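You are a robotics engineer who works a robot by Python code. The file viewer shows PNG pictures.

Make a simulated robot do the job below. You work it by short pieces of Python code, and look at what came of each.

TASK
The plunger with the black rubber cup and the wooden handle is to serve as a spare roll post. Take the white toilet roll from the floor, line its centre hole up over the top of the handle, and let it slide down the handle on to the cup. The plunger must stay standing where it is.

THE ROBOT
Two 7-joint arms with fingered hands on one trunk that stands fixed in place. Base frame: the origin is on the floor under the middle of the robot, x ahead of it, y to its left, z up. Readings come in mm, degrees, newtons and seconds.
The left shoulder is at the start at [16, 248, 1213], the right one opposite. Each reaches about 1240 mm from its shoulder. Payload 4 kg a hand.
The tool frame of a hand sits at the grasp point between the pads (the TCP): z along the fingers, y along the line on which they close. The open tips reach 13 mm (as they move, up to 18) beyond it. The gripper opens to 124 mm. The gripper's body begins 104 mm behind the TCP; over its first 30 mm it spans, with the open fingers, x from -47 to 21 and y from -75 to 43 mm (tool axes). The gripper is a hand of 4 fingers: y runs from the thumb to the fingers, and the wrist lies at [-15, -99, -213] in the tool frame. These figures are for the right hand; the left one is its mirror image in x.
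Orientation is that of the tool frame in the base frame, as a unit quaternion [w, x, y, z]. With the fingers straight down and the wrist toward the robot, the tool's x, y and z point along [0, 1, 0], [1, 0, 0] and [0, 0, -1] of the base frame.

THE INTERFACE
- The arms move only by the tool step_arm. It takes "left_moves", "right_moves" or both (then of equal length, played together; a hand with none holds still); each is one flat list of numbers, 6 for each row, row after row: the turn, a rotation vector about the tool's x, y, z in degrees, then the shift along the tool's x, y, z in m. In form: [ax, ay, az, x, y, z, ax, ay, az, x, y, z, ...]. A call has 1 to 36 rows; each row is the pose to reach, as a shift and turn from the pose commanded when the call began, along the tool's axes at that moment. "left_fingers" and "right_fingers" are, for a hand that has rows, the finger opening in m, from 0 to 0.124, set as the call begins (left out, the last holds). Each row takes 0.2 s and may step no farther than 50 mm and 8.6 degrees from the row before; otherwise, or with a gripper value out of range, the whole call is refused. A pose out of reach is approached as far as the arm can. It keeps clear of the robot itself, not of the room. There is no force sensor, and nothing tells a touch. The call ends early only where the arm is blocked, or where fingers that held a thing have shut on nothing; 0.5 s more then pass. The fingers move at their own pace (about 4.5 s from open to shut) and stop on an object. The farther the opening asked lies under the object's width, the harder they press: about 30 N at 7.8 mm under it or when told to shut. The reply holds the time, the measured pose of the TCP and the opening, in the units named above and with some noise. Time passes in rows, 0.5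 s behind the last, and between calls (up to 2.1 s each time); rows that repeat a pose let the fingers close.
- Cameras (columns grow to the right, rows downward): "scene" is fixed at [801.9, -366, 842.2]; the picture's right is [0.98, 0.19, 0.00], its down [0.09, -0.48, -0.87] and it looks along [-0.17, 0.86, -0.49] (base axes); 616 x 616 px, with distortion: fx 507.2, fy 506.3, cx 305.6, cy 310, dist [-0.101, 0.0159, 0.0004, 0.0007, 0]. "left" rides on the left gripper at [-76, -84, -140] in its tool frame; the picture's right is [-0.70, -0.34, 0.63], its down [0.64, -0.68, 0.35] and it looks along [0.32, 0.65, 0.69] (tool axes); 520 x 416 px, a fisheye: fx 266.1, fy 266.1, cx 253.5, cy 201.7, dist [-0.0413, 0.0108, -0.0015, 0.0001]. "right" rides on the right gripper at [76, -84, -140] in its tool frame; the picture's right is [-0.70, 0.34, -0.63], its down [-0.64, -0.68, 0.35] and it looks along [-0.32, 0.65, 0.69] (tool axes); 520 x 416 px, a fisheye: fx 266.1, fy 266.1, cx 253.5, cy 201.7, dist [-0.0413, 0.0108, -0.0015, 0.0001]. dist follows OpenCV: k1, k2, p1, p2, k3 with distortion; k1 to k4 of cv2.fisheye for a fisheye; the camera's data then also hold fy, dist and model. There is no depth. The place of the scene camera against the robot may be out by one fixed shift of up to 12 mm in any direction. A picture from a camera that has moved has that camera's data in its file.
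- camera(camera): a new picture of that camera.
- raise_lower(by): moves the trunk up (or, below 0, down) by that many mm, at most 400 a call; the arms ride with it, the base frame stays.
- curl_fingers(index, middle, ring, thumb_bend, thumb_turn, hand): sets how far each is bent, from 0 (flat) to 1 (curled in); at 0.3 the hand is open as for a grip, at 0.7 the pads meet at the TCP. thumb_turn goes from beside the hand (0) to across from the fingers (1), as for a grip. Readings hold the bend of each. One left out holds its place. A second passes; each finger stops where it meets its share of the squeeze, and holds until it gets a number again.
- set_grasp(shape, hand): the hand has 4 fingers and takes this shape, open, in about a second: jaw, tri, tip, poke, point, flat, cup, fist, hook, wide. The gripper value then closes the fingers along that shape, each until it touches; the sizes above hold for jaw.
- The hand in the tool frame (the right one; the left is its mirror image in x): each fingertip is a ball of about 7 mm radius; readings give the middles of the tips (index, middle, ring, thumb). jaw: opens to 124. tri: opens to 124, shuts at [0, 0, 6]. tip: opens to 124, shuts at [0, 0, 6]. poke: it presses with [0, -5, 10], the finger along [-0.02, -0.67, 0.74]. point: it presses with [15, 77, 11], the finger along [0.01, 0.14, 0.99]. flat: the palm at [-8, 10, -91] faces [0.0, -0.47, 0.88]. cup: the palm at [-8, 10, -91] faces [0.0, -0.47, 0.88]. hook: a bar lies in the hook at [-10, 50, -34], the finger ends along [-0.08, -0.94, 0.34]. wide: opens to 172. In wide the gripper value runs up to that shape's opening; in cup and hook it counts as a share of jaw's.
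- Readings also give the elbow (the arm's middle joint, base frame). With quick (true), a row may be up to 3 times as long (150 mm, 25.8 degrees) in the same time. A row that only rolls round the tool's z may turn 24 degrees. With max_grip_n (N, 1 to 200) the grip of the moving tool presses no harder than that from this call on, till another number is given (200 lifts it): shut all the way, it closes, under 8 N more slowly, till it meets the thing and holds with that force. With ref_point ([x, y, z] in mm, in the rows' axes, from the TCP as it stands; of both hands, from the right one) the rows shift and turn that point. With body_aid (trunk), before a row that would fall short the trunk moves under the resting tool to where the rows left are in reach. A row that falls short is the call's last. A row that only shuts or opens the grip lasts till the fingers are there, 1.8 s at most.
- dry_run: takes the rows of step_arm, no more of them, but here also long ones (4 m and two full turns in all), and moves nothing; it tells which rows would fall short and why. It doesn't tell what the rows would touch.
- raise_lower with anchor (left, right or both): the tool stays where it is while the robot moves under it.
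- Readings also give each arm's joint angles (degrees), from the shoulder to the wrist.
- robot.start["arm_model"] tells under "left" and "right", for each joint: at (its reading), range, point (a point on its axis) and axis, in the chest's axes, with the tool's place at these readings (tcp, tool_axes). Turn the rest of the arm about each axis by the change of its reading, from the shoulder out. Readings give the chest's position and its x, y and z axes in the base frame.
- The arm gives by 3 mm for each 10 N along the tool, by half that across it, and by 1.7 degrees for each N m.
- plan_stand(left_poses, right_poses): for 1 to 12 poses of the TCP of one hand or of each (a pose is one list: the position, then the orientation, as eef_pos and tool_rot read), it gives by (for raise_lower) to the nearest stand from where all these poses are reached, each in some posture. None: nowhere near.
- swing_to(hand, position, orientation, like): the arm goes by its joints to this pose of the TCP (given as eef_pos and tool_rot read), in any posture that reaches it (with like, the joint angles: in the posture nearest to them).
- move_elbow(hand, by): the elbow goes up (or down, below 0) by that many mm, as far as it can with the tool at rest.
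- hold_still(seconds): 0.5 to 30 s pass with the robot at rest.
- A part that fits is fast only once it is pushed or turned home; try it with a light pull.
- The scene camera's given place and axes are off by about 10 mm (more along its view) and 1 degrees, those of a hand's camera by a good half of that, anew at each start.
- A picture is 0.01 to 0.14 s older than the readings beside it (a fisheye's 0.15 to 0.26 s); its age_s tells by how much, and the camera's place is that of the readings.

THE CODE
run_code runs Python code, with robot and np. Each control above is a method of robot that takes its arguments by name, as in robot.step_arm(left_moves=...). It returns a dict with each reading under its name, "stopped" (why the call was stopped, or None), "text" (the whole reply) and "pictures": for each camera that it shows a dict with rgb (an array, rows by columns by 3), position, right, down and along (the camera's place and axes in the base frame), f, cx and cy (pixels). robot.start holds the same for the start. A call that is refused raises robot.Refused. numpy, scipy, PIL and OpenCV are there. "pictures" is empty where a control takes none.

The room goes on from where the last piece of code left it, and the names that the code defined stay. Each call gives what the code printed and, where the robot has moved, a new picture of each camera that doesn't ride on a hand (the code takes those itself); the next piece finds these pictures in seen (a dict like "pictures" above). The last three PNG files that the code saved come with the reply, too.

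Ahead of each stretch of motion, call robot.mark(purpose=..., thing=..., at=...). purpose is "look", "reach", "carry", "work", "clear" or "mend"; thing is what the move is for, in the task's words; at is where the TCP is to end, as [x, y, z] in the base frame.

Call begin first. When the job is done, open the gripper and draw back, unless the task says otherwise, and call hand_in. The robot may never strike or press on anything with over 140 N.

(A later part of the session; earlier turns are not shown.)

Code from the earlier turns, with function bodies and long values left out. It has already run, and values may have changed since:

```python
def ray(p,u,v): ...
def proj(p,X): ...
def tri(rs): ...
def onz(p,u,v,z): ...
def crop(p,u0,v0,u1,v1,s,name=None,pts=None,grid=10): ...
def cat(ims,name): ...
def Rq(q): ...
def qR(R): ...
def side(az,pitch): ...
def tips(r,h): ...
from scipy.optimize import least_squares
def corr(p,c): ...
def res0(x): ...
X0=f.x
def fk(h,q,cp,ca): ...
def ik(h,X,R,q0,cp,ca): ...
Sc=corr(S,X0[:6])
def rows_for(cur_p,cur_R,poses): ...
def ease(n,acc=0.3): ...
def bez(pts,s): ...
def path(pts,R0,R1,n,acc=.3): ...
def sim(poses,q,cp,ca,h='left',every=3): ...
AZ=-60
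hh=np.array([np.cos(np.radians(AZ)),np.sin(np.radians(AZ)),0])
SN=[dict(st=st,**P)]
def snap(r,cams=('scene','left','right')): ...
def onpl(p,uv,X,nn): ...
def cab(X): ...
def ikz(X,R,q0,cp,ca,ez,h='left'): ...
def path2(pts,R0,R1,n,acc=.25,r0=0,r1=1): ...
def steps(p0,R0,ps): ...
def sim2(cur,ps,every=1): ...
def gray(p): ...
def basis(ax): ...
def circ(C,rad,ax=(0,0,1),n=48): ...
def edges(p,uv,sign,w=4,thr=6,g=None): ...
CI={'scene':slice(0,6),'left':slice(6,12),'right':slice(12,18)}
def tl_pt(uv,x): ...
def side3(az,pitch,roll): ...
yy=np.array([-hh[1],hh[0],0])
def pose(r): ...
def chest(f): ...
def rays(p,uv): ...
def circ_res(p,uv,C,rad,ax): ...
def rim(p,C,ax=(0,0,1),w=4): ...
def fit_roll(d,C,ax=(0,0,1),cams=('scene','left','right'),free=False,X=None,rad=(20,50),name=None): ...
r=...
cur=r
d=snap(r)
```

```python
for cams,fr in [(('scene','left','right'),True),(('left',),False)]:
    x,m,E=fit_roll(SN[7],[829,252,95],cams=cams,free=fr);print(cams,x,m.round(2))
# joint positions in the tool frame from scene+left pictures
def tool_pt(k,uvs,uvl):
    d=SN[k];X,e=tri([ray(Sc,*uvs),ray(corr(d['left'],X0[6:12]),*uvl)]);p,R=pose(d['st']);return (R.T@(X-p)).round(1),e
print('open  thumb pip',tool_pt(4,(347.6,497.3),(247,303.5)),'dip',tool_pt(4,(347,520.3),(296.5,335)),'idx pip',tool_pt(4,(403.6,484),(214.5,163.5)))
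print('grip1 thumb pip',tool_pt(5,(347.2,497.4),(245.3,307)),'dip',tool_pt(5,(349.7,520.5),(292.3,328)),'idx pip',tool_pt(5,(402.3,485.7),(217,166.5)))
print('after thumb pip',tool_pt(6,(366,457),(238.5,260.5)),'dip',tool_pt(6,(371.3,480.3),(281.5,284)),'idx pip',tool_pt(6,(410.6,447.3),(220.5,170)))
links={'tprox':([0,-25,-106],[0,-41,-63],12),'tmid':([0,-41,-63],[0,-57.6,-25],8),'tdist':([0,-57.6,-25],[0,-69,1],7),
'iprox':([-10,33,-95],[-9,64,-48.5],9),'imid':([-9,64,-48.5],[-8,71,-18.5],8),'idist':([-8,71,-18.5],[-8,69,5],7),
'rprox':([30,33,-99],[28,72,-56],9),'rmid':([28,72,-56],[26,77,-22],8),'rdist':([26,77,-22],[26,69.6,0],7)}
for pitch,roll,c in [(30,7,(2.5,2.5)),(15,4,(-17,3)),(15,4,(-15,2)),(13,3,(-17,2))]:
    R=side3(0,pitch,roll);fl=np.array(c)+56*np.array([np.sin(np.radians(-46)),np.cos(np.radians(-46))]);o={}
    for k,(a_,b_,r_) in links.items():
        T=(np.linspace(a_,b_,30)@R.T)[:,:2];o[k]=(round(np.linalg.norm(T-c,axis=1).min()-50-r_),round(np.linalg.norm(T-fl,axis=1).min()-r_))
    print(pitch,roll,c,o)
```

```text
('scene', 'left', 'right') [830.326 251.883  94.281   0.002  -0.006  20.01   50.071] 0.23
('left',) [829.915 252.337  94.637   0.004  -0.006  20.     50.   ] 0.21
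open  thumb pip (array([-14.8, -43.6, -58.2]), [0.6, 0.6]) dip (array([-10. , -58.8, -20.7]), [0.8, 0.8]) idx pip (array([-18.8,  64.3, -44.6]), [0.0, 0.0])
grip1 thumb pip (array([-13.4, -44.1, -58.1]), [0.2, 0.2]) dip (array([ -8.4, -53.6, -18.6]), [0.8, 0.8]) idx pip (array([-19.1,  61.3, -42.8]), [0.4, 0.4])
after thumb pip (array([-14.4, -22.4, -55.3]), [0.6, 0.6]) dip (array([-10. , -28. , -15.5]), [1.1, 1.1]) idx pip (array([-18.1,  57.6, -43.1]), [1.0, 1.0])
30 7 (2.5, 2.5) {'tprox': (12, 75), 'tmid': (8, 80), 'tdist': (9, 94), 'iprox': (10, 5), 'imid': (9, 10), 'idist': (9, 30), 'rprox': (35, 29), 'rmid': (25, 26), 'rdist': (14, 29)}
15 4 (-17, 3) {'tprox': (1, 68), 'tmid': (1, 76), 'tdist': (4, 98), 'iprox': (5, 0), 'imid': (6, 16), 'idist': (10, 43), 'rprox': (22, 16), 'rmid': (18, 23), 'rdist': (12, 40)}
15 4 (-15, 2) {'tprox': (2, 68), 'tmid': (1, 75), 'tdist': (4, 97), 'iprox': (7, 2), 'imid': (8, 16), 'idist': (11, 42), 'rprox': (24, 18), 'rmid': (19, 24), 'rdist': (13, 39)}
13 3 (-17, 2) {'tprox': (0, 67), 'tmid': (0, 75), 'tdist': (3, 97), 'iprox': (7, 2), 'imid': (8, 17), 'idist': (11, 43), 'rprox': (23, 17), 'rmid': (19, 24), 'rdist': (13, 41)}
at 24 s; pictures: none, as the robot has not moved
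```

```python
ROLL=np.array([830.2,252.1,94.5])
Rg=side3(AZ,15,4); pg=ROLL+15*hh-3*yy; pg[2]=55
p0,R0=pose(cur)
ps=path2([p0,pg-hh*20,pg],R0,Rg,8,acc=.45,r1=.8)
print(pg,steps(p0,R0,ps));sim2(cur,ps,2)
dr=robot.dry_run(left_moves=rows_for(p0,R0,ps));print(dr['text'])
if 'every row is in reach' in dr:
    robot.mark(purpose='mend',thing='white toilet roll',at=[float(v) for v in pg])
    r=robot.set_grasp(shape='jaw',hand='left');print(r['left_fingertips'],r['left_eef_pos'])
    p0,R0=pose(r)
    r=robot.step_arm(left_moves=rows_for(p0,R0,ps)); print(r['text']); cur=r
    d=snap(r)
    cat([crop(d['scene'],330,450,460,590,6),crop(d['right'],0,210,100,330,7)],'right.png')
    print(fit_roll(d,ROLL)[:2])
```

```text
[835.102 237.61   55.   ] (np.float64(6.514903863263229), np.float64(4.333016071503477))
0 [812. 260.  61.] [ 32.   5.   8.  73.  82. -25. -19.] 0.0 E [166. 299. 298.] cab 531 dist 431 W [620. 370. 147.]
2 [820. 256.  58.] [ 34.   3.  11.  68.  91. -29. -27.] 0.0 E [183. 284. 299.] cab 554 dist 454 W [628. 373. 129.]
4 [829. 247.  56.] [ 37.   1.  16.  62. 100. -36. -35.] 0.0 E [210. 265. 303.] cab 586 dist 486 W [637. 374. 102.]
6 [834. 239.  55.] [ 38.  -0.  16.  60. 101. -37. -36.] 0.0 E [219. 260. 304.] cab 597 dist 497 W [642. 368.  97.]
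7 [835. 238.  55.] [ 38.  -0.  16.  60. 101. -37. -36.] 0.0 E [220. 259. 305.] cab 598 dist 498 W [643. 366.  97.]
every row is in reach
left fingertips at the last pose, as now bent (base frame): [[910.0, 293.0, 72.0], [908.0, 298.0, 56.0], [905.0, 306.0, 40.0], [750.0, 205.0, 53.0]]
[[-7.5, 70.8, 4.2], [9.0, 72.5, 4.3], [24.9, 72.5, -0.6], [-0.8, -69.5, 1.1]] [809.9, 261.2, 61.0]
clock: 28.0
left_eef_pos: [836.7, 238.8, 56.3]
left_tool_rot: [0.543, 0.414, 0.675, -0.278]
left_grip_width: 116.5
left_shape: jaw
left_bend: [0.3, 0.3, 0.3, 0.21, 0.98]
left_fingertips: [[-7.9, 69.1, 3.8], [9.1, 69.3, 4.4], [25.4, 69.6, 0.6], [-0.1, -69.1, 1.4]]
left_joint angles: [37.6, 1.6, 13.1, 60.2, 104.9, -35.2, -37.2]
left_elbow: [217.2, 270.0, 302.5]
right_eef_pos: [869.2, 112.8, 650.5]
right_tool_rot: [0.001, 0.707, 0.707, 0.0]
right_grip_width: 123.4
right_shape: jaw
right_bend: [0.3, 0.3, 0.3, 0.3, 0.98]
right_fingertips: [[7.9, 69.3, 5.3], [-8.4, 68.2, 4.9], [-25.2, 69.7, -0.1], [-0.1, -68.6, 0.9]]
right_joint angles: [104.1, 11.9, -63.7, 92.7, 38.8, -99.3, 63.8]
right_elbow: [605.4, -325.2, 695.9]
left joints allow a turn about the tool's z of: [60.0, -10.0]
trunk travel left (down, up): [-14.0, 464.0]
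chest position: [77.4, 0.3, 828.8]
chest axes: [[0.8696, -0.0005, -0.4937], [0.0, 1.0, -0.001], [0.4937, 0.0009, 0.8696]]
(array([831.594, 249.888,  95.064,  -0.002,  -0.002,  20.   ,  50.   ]), np.float64(0.3093748412165822))
at 28 s; pictures: scene, left.png, right.png
```

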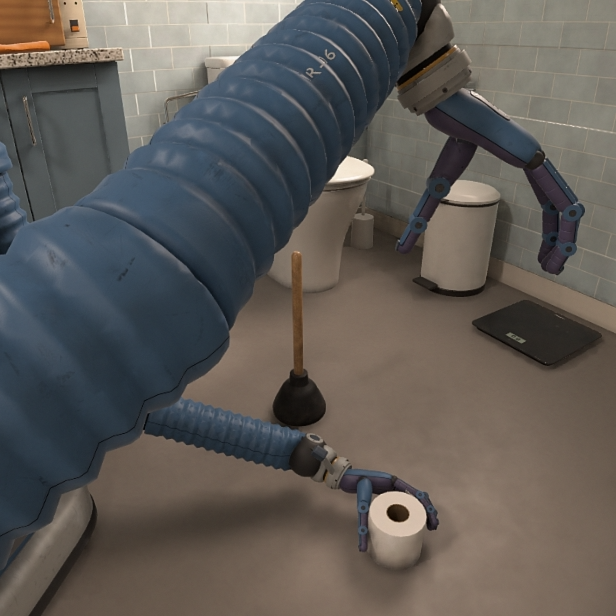

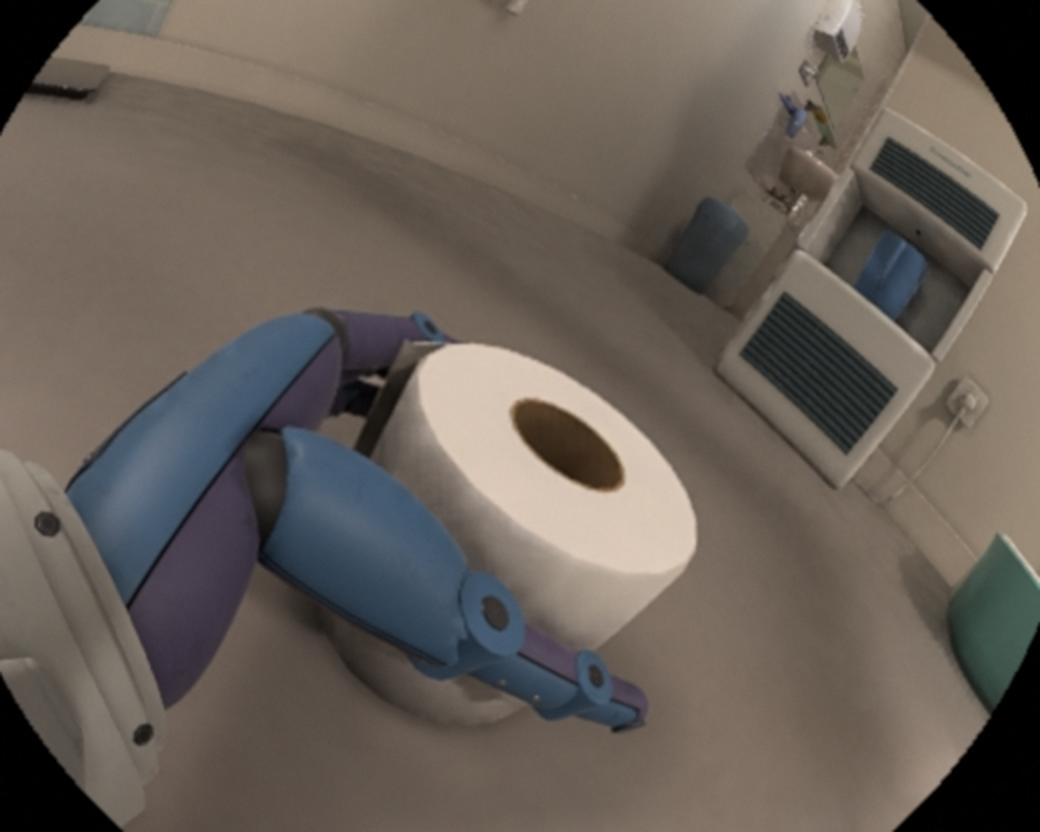

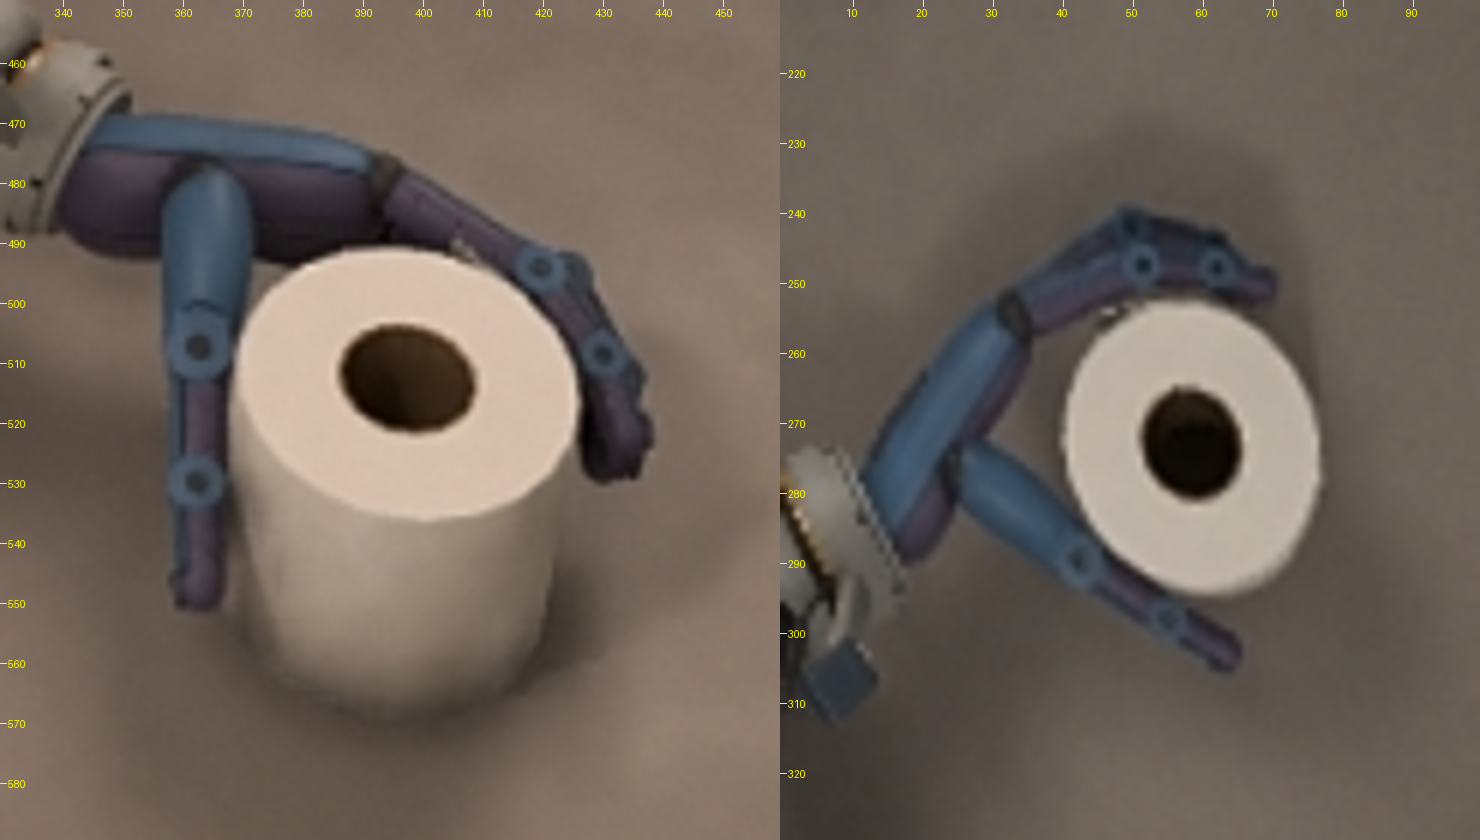

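```python
r=robot.step_arm(left_moves=[0.]*6,left_fingers=0.102,max_grip_n=12); cur=r
def brief(r): print({k:r[k] for k in ['clock','stopped','left_eef_pos','left_tool_rot','left_grip_width','left_bend','left_fingertips','left_joint angles','left_elbow']})
brief(r)
d=snap(r)
cat([crop(d['scene'],330,450,460,590,6),crop(d['right'],0,210,100,330,7)],'right.png')
def contact(d,x):
    ax=np.array([x[3],x[4],1]);ax/=np.linalg.norm(ax)
    for t_ in tips(d['st'],'left'):
        v=t_-x[:3];hgt=v@ax;v-=hgt*ax;print('   depth',round(hgt,1),'rad',round(np.linalg.norm(v),1),'az',round(np.degrees(np.arctan2(v[1],v[0]))))
x,m,E=fit_roll(d,ROLL);print(x,m);contact(d,x)
```

```text
{'clock': 29.5, 'stopped': None, 'left_eef_pos': [835.5, 238.2, 55.4], 'left_tool_rot': [0.542, 0.414, 0.676, -0.28], 'left_grip_width': 93.3, 'left_bend': [0.39, 0.39, 0.4, 0.41, 0.99], 'left_fingertips': [[-8.7, 54.4, 4.6], [9.6, 54.7, 5.6], [25.6, 53.2, -0.3], [0.1, -58.1, 5.7]], 'left_joint angles': [37.5, 1.6, 13.0, 60.3, 104.8, -35.1, -36.9], 'left_elbow': [215.5, 270.9, 302.8]}
[834.021 250.384  94.214   0.012   0.008  20.     49.999] 0.29803280335998744
   depth -27.1 rad 52.5 az 10
   depth -45.0 rad 53.0 az 15
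   depth -59.0 rad 51.0 az 25
   depth -45.3 rad 64.3 az -135
at 30 s; pictures: scene, left.png, right.png
```

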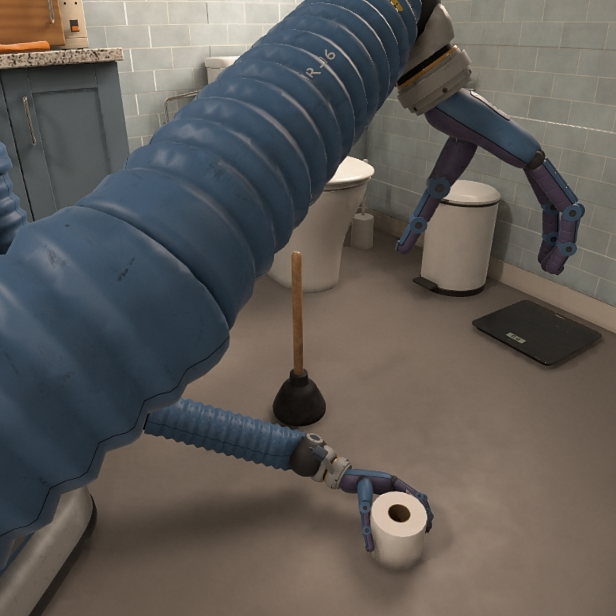

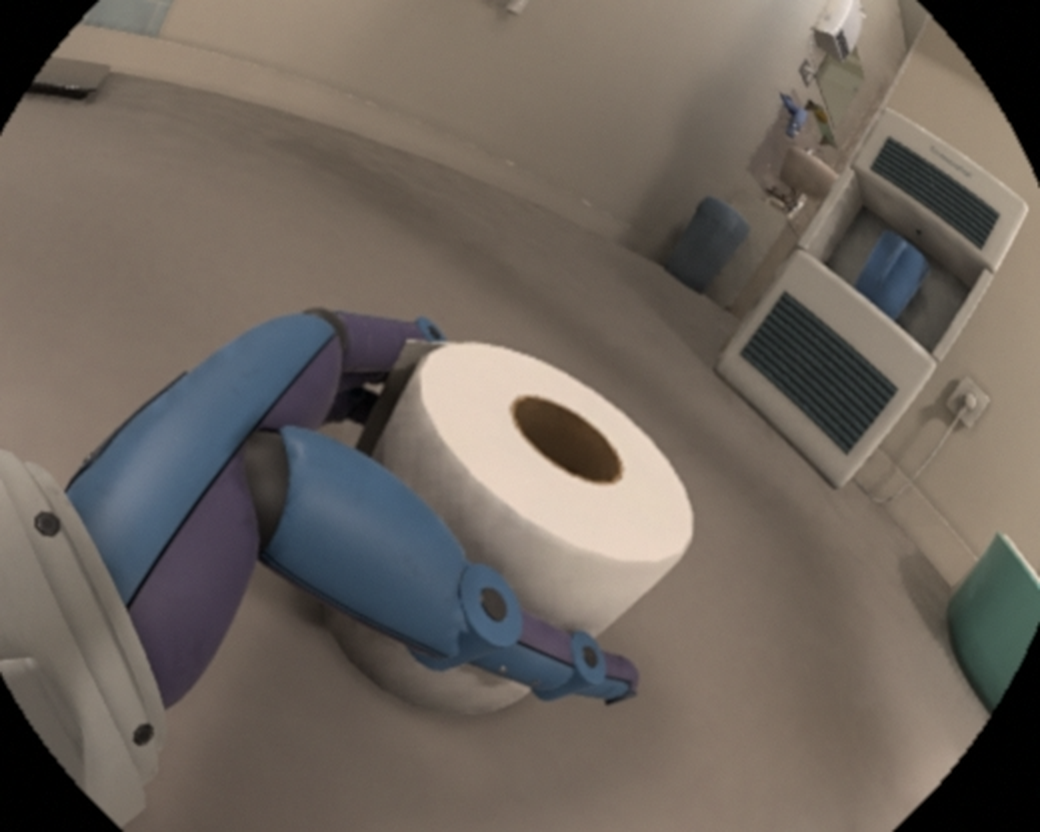

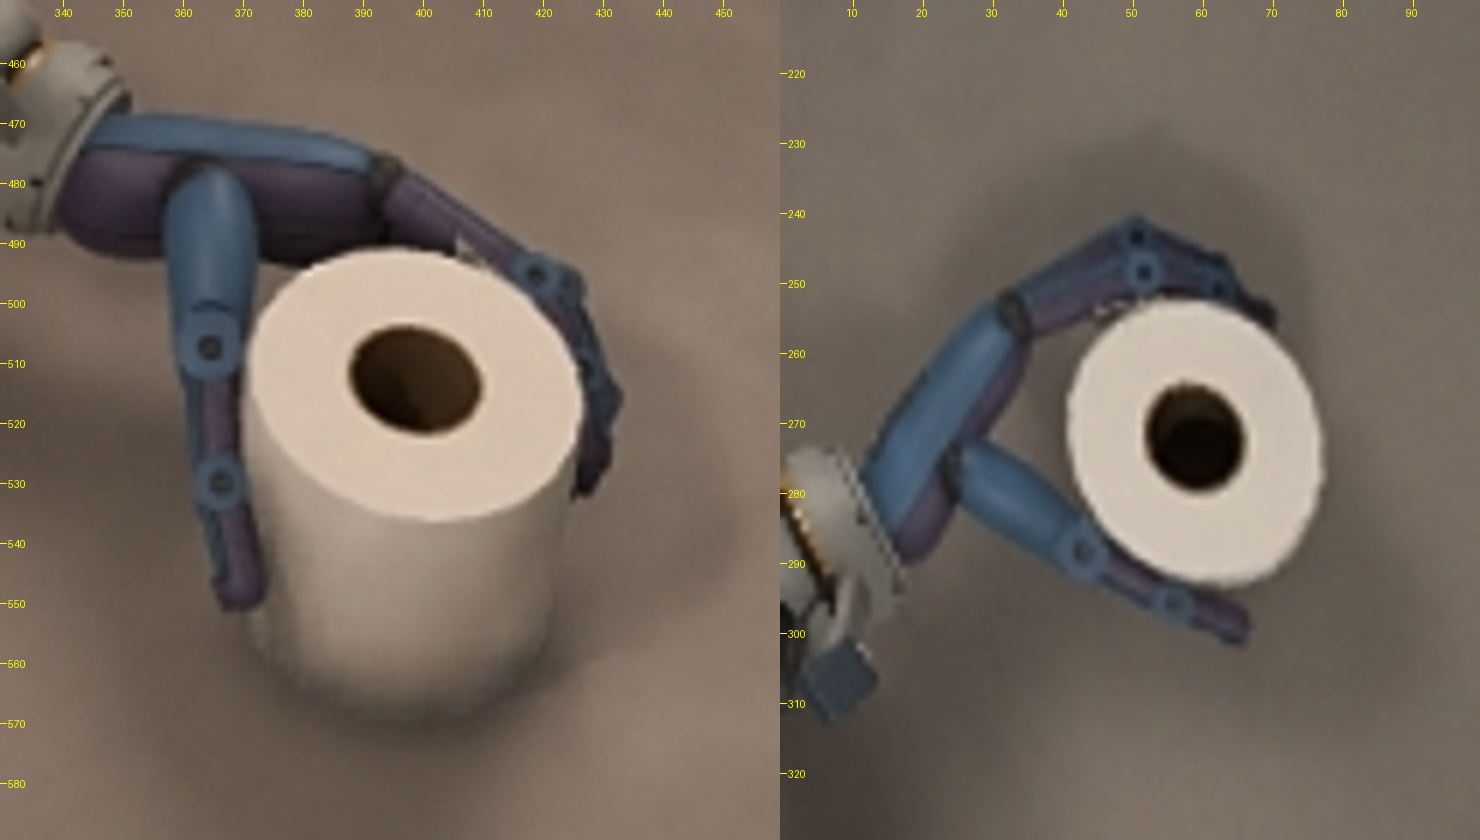

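```python
pl=pg+[-4,4,70]
ps=path2([pg,pg+[0,0,35],pl],Rg,Rg,6,acc=.5)
robot.mark(purpose='carry',thing='white toilet roll',at=[float(v) for v in pl])
r=robot.step_arm(left_moves=rows_for(pg,Rg,ps)); cur=r; brief(r)
d=snap(r)
cat([crop(d['scene'],330,430,460,590,6),crop(d['right'],0,210,100,330,7)],'right.png')
x,m,E=fit_roll(d,x[:3]+pl-pg);print(x,m);contact(d,x)
```

```text
{'clock': 31.2, 'stopped': None, 'left_eef_pos': [831.7, 242.2, 124.6], 'left_tool_rot': [0.542, 0.414, 0.677, -0.278], 'left_grip_width': 93.2, 'left_bend': [0.39, 0.39, 0.38, 0.42, 0.99], 'left_fingertips': [[-8.7, 54.4, 4.6], [9.6, 54.7, 5.6], [25.3, 56.3, 0.6], [-0.2, -59.0, 4.1]], 'left_joint angles': [33.0, 7.7, 3.6, 73.3, 102.0, -26.7, -22.0], 'left_elbow': [179.6, 322.2, 300.7]}
[830.883 253.132 170.839  -0.088   0.214  20.     50.   ] 0.8093816804546831
   depth -36.4 rad 50.8 az 21
   depth -52.9 rad 52.2 az 29
   depth -64.2 rad 56.2 az 41
   depth -55.1 rad 62.0 az -148
at 31 s; pictures: scene, left.png, right.png
```

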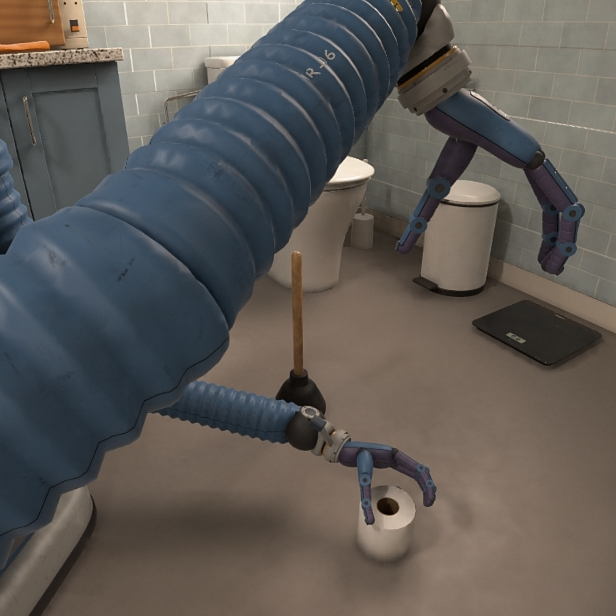

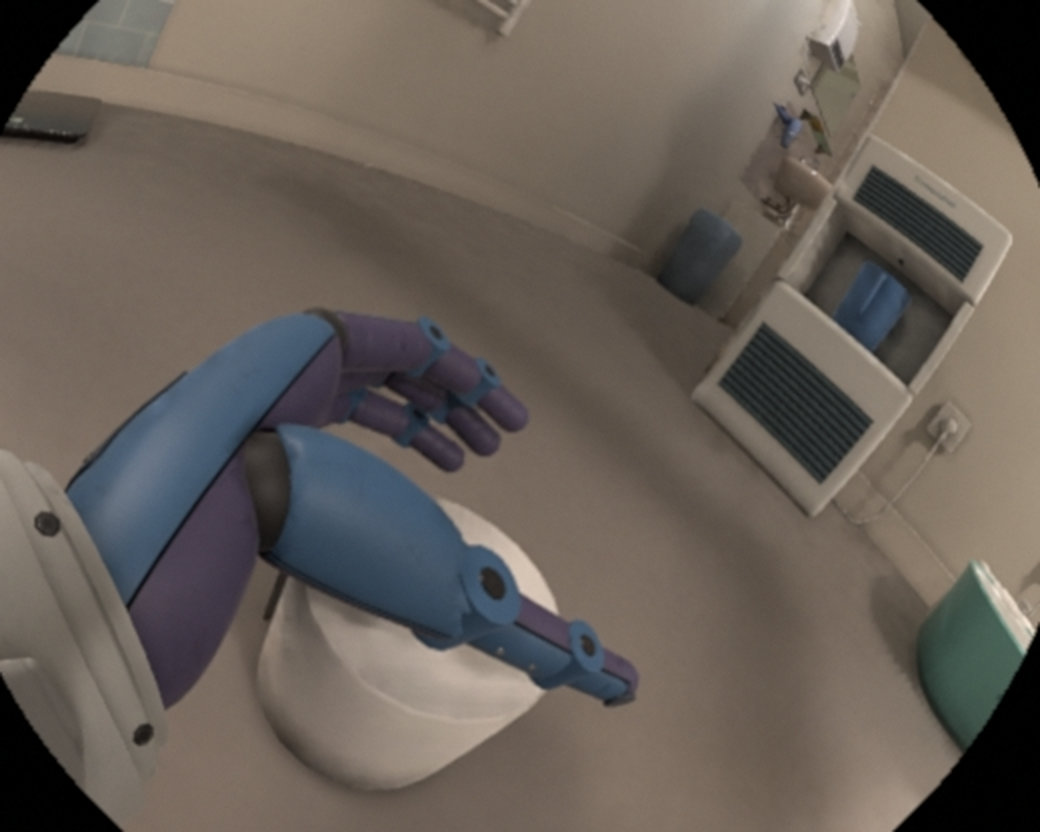

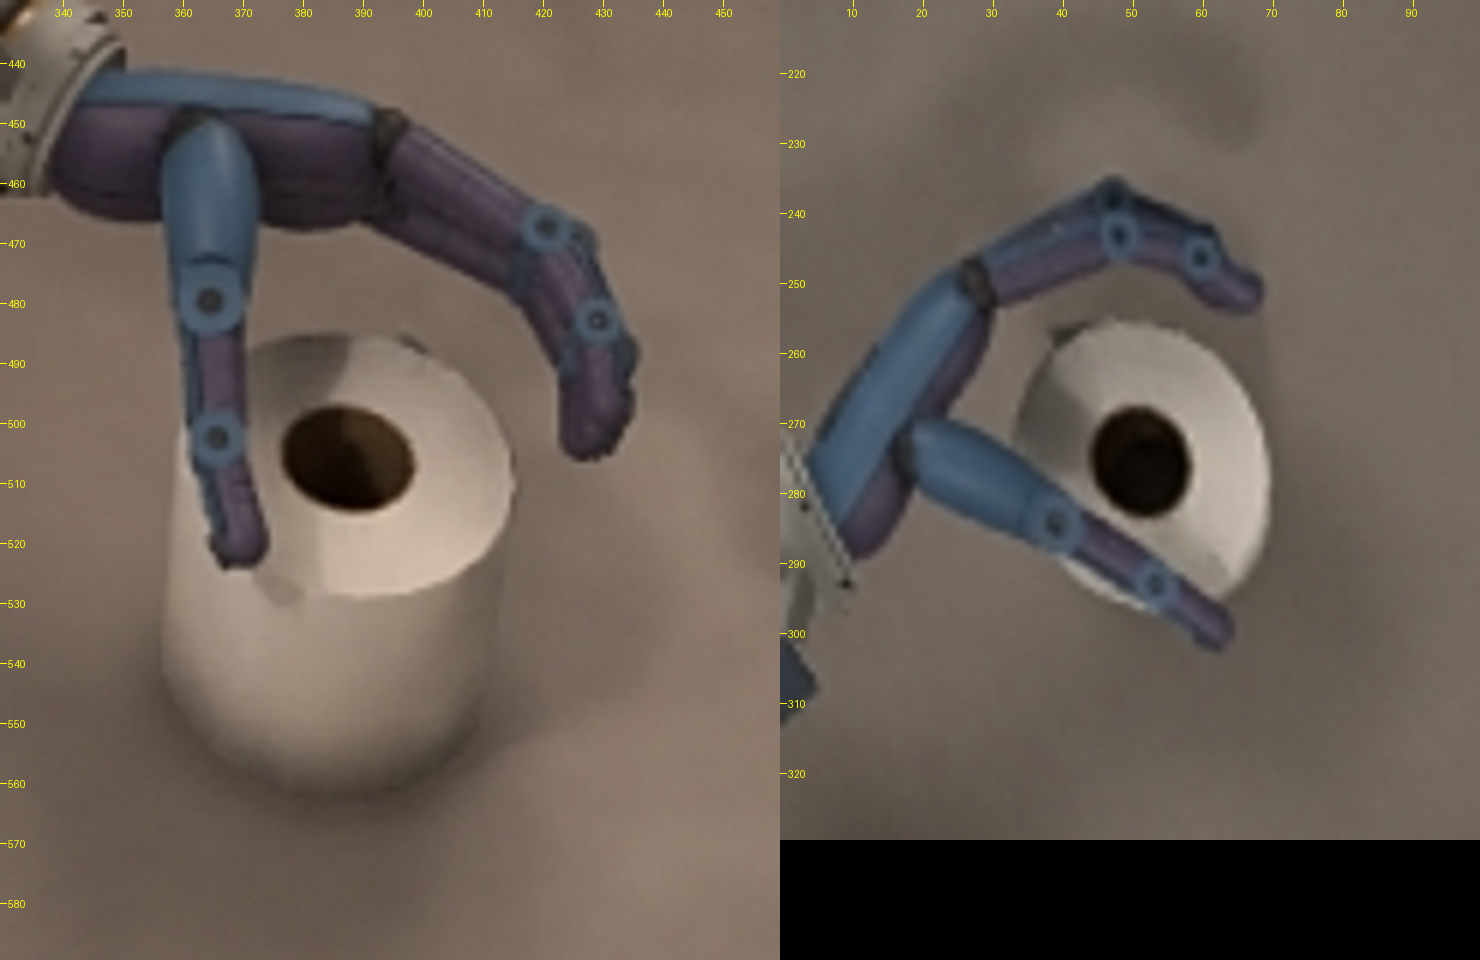

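```python
ims=[]
for k in [4,5,9,10]:
    d=SN[k];p=corr(d['left'],X0[6:12]);ims.append(crop(p,225,270,335,375,4,pts=proj(p,tips(d['st'],'left'))))
cat(ims,'a.png')
ims=[]
for k,(u,v) in [(5,(335,475)),(9,(350,480))]:
    d=SN[k];p=corr(d['scene'],X0[:6]);ims.append(crop(p,u,v,u+90,v+90,10,pts=proj(p,tips(d['st'],'left'))))
cat(ims,'b.png')
ims=[]
for k,(u,v) in [(5,(15,240)),(9,(25,235))]:
    d=SN[k];p=corr(d['right'],X0[12:18]);ims.append(crop(p,u,v,u+65,v+70,13,pts=proj(p,tips(d['st'],'left'))))
cat(ims,'c.png')
print(fit_roll(SN[10],[812,262,95],cams=('scene','right'))[:2])
```

```text
(array([813.327, 261.992,  94.561,  -0.005,   0.007,  20.   ,  50.   ]), np.float64(0.19216364494214816))
at 31 s; pictures: a.png, b.png, c.png
```

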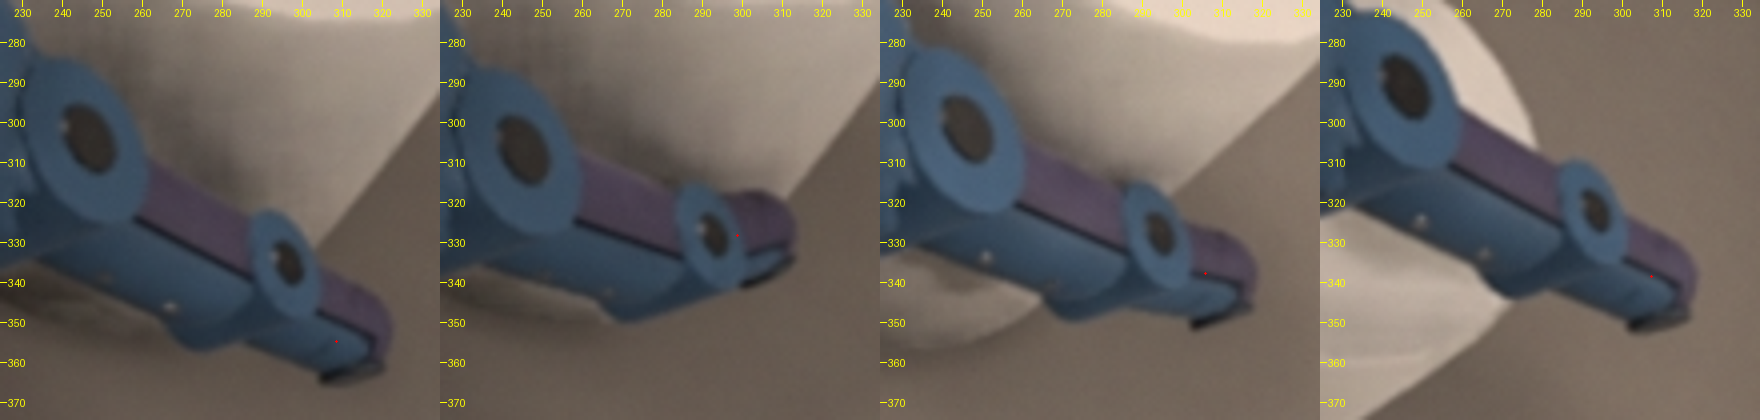

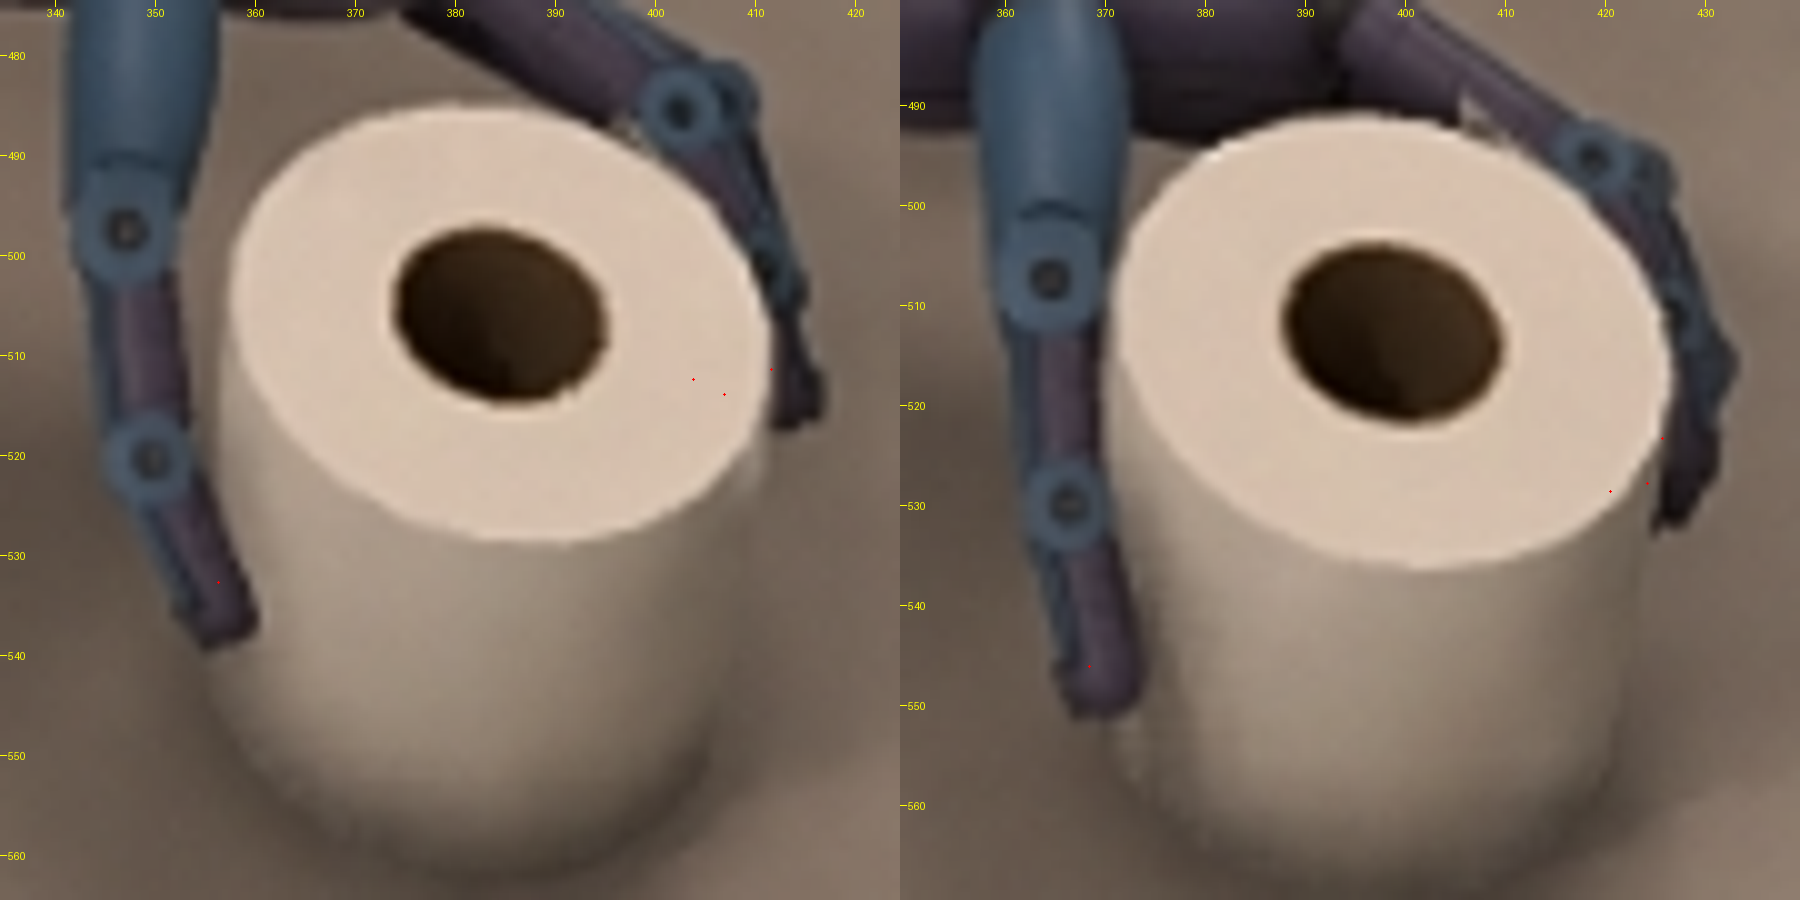

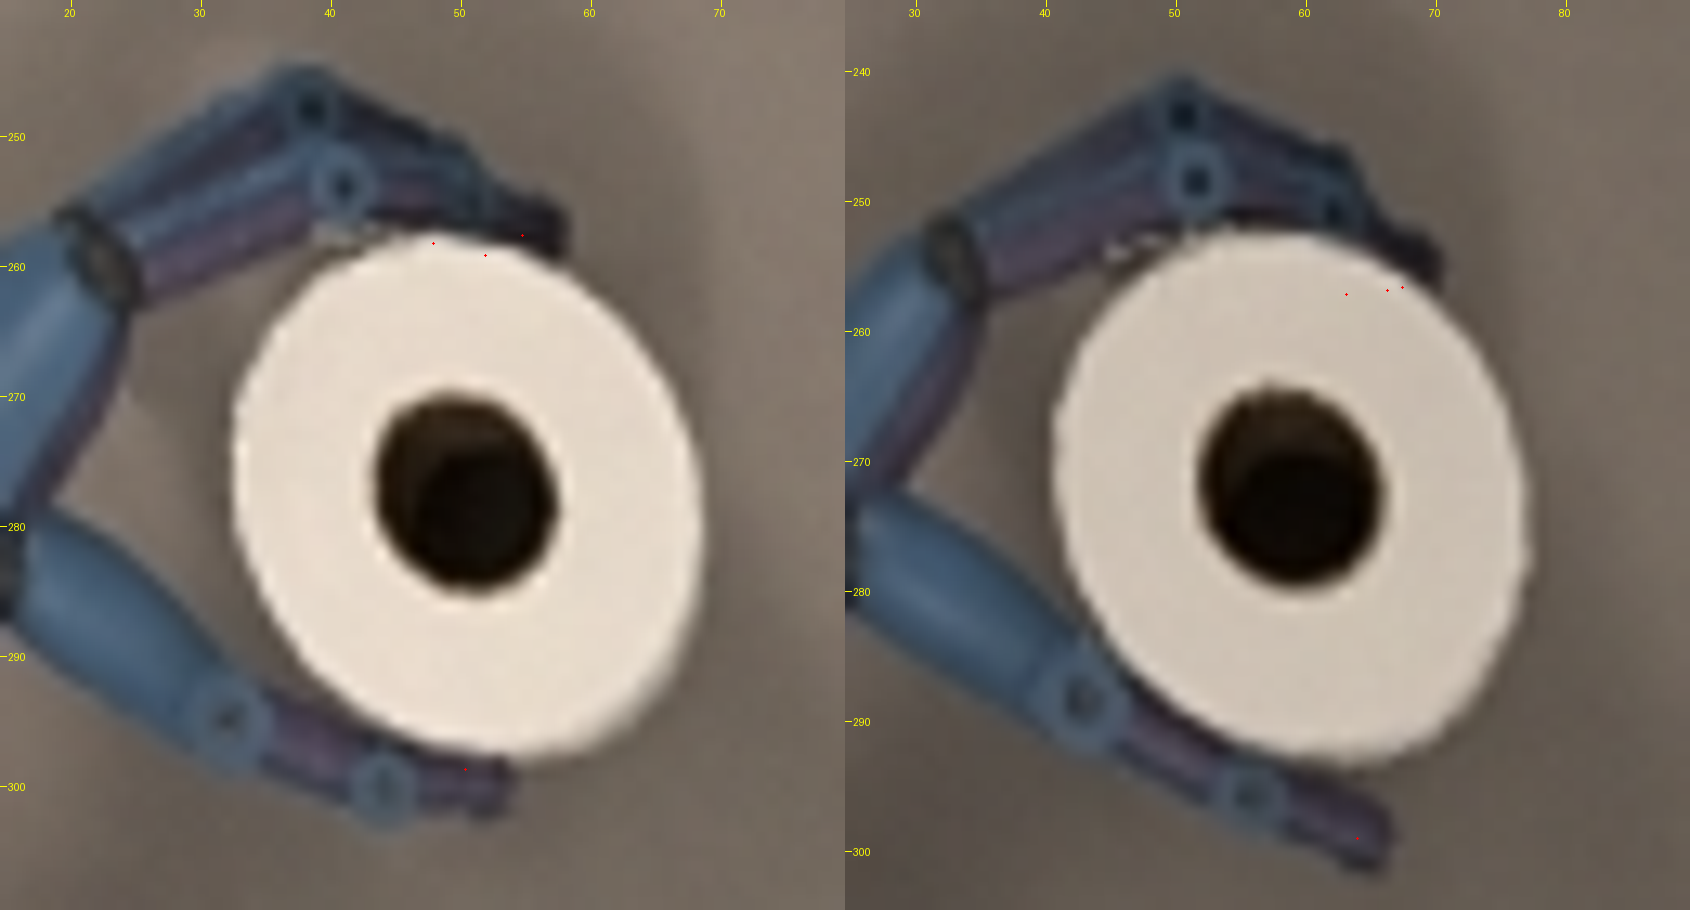

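```python
ROLL=np.array([813.0,262.3,94.5])
Rg=side3(AZ,13,3)
def tcp_for(c,z): 
    p=ROLL-c[0]*hh-c[1]*yy; p[2]=z; return p
pg=tcp_for((-21,11.5),53)
p0,R0=pose(cur)
ps=path2([p0,tcp_for((-4,24),135),tcp_for((-4,20),128),tcp_for((-6,17),50),pg],R0,Rg,10,acc=.35,r0=.2,r1=.9)
for X,_ in ps: print(round((ROLL-X)@hh,1),round((ROLL-X)@yy,1),round(X[2]),'thumb',round(((ROLL-X)@yy+41)*.93+((ROLL-X)@hh+58)*.36-62,1))
sim2(cur,ps,3)
dr=robot.dry_run(left_moves=rows_for(p0,R0,ps));print(dr['text'])
if 'every row is in reach' in dr:
    robot.mark(purpose='mend',thing='white toilet roll',at=[float(v) for v in pg])
    r=robot.set_grasp(shape='wide',hand='left');print(r['left_fingertips'],r['left_eef_pos'])
    p0,R0=pose(r)
    r=robot.step_arm(left_moves=rows_for(p0,R0,ps)); brief(r); cur=r
    d=snap(r)
    cat([crop(d['scene'],320,450,450,590,6),crop(d['right'],0,210,100,330,7)],'right.png')
    x,m,E=fit_roll(d,ROLL);print(x,m)
```

```text
-24.9 -3.7 125 thumb -15.4
-19.7 3.0 127 thumb -7.2
-11.9 12.6 126 thumb 4.5
-7.5 17.5 114 thumb 10.6
-7.0 18.1 100 thumb 11.3
-8.0 17.5 86 thumb 10.3
-10.2 16.2 72 thumb 8.4
-13.5 14.5 60 thumb 5.7
-18.2 12.6 54 thumb 2.1
-21.0 11.5 53 thumb 0.1
0 [829. 243. 125.] [ 33.   8.   4.  74. 102. -27. -22.] 0.0 E [176. 323. 300.] cab 521 dist 421 W [634. 368. 164.]
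3 [802. 247. 114.] [ 30.   7.   5.  75. 103. -28. -24.] 0.0 E [153. 319. 297.] cab 508 dist 408 W [607. 373. 152.]
6 [804. 245.  72.] [ 33.   4.   9.  67. 108. -33. -33.] 0.0 E [177. 295. 297.] cab 542 dist 442 W [610. 373. 106.]
9 [814. 238.  53.] [ 35.   3.  11.  62. 110. -35. -37.] 0.0 E [199. 284. 300.] cab 565 dist 465 W [620. 366.  86.]
every row is in reach
left fingertips at the last pose, as now bent (base frame): [[866.0, 260.0, 63.0], [865.0, 264.0, 46.0], [862.0, 272.0, 32.0], [766.0, 205.0, 49.0]]
[[-7.6, 92.3, -12.3], [9.4, 92.5, -11.9], [24.5, 91.2, -14.5], [0.7, -91.4, -14.2]] [831.6, 242.2, 124.4]
{'clock': 34.7, 'stopped': None, 'left_eef_pos': [813.3, 238.7, 53.2], 'left_tool_rot': [0.549, 0.405, 0.669, -0.296], 'left_grip_width': 172.2, 'left_bend': [0.17, 0.19, 0.17, 0.43, 0.96], 'left_fingertips': [[-7.5, 93.2, -13.1], [8.3, 93.2, -13.6], [24.0, 94.1, -17.1], [0.2, -91.1, -15.3]], 'left_joint angles': [35.0, 4.4, 8.3, 61.4, 112.8, -33.9, -38.0], 'left_elbow': [198.6, 293.3, 299.1]}
[812.954 261.444  93.804   0.008  -0.006  20.     50.   ] 0.4743607139193463
at 35 s; pictures: scene, left.png, right.png
```

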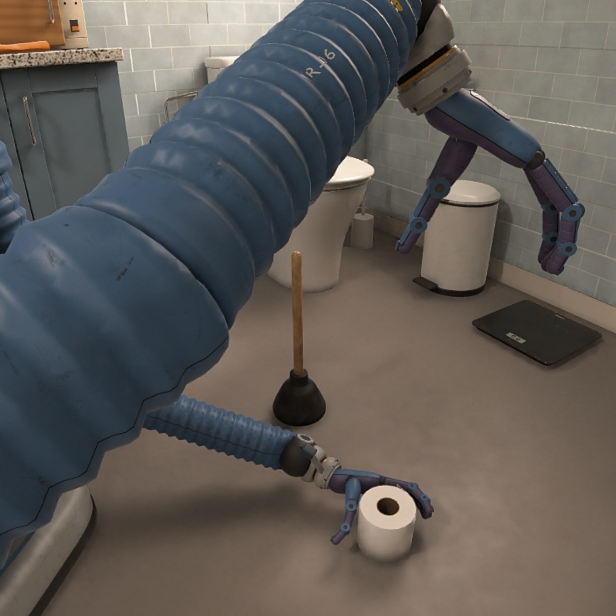

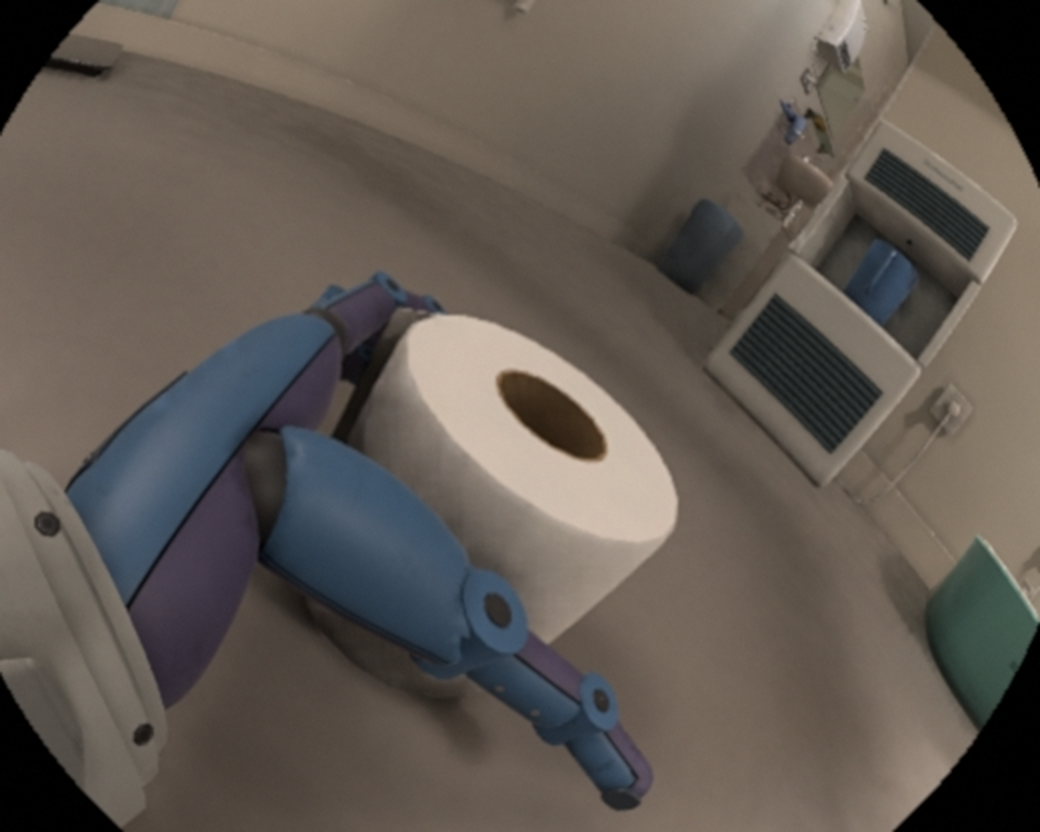

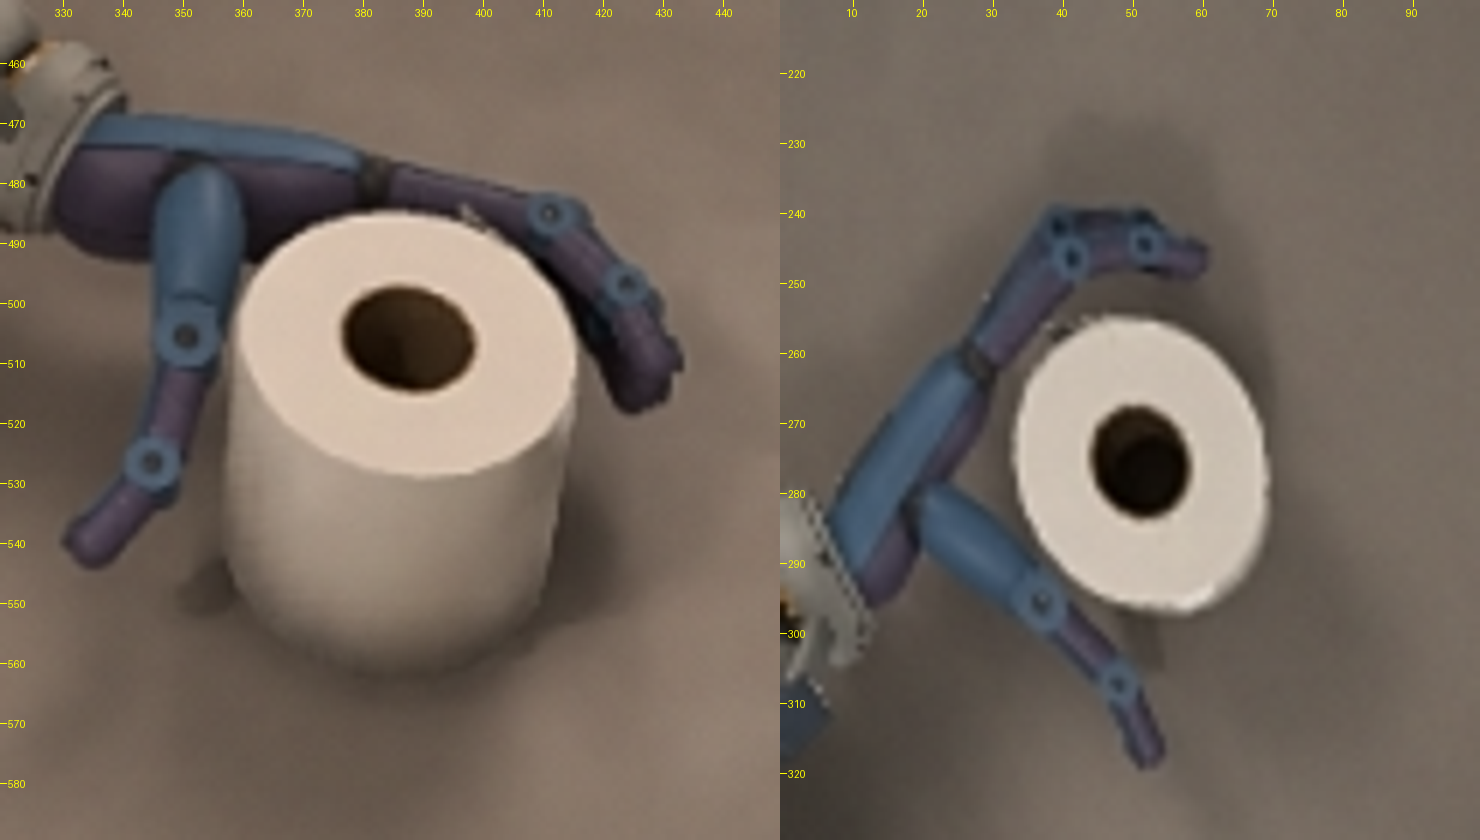

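```python
dv=6*(.9*hh-.3*yy)
ps=[(pg+dv*s,Rg) for s in [.35,.8]+[1]*14]
robot.mark(purpose='mend',thing='white toilet roll',at=[float(v) for v in pg+dv])
r=robot.step_arm(left_moves=rows_for(pg,Rg,ps),left_fingers=0.0,max_grip_n=20); brief(r); cur=r; pg=pg+dv
d=snap(r)
cat([crop(d['scene'],320,450,450,590,6),crop(d['right'],0,210,100,330,7)],'right.png')
x,m,E=fit_roll(d,ROLL);print(x,m);contact(d,x)
```

```text
{'clock': 38.6, 'stopped': None, 'left_eef_pos': [815.1, 234.6, 53.9], 'left_tool_rot': [0.551, 0.405, 0.668, -0.294], 'left_grip_width': 89.4, 'left_bend': [0.34, 0.45, 0.35, 0.41, 0.99], 'left_fingertips': [[-7.4, 63.0, 3.7], [9.2, 45.3, 6.8], [25.2, 61.4, 0.7], [0.2, -49.7, 6.8]], 'left_joint angles': [35.1, 3.9, 8.6, 61.4, 112.9, -33.9, -38.6], 'left_elbow': [196.9, 290.7, 299.6]}
[809.74  253.769  95.379   0.06    0.041  19.999  49.999] 0.640953181043099
   depth -27.6 rad 64.6 az 8
   depth -46.5 rad 50.2 az 2
   depth -58.6 rad 63.7 az 17
   depth -49.8 rad 57.1 az -123
at 39 s; pictures: scene, left.png, right.png
```

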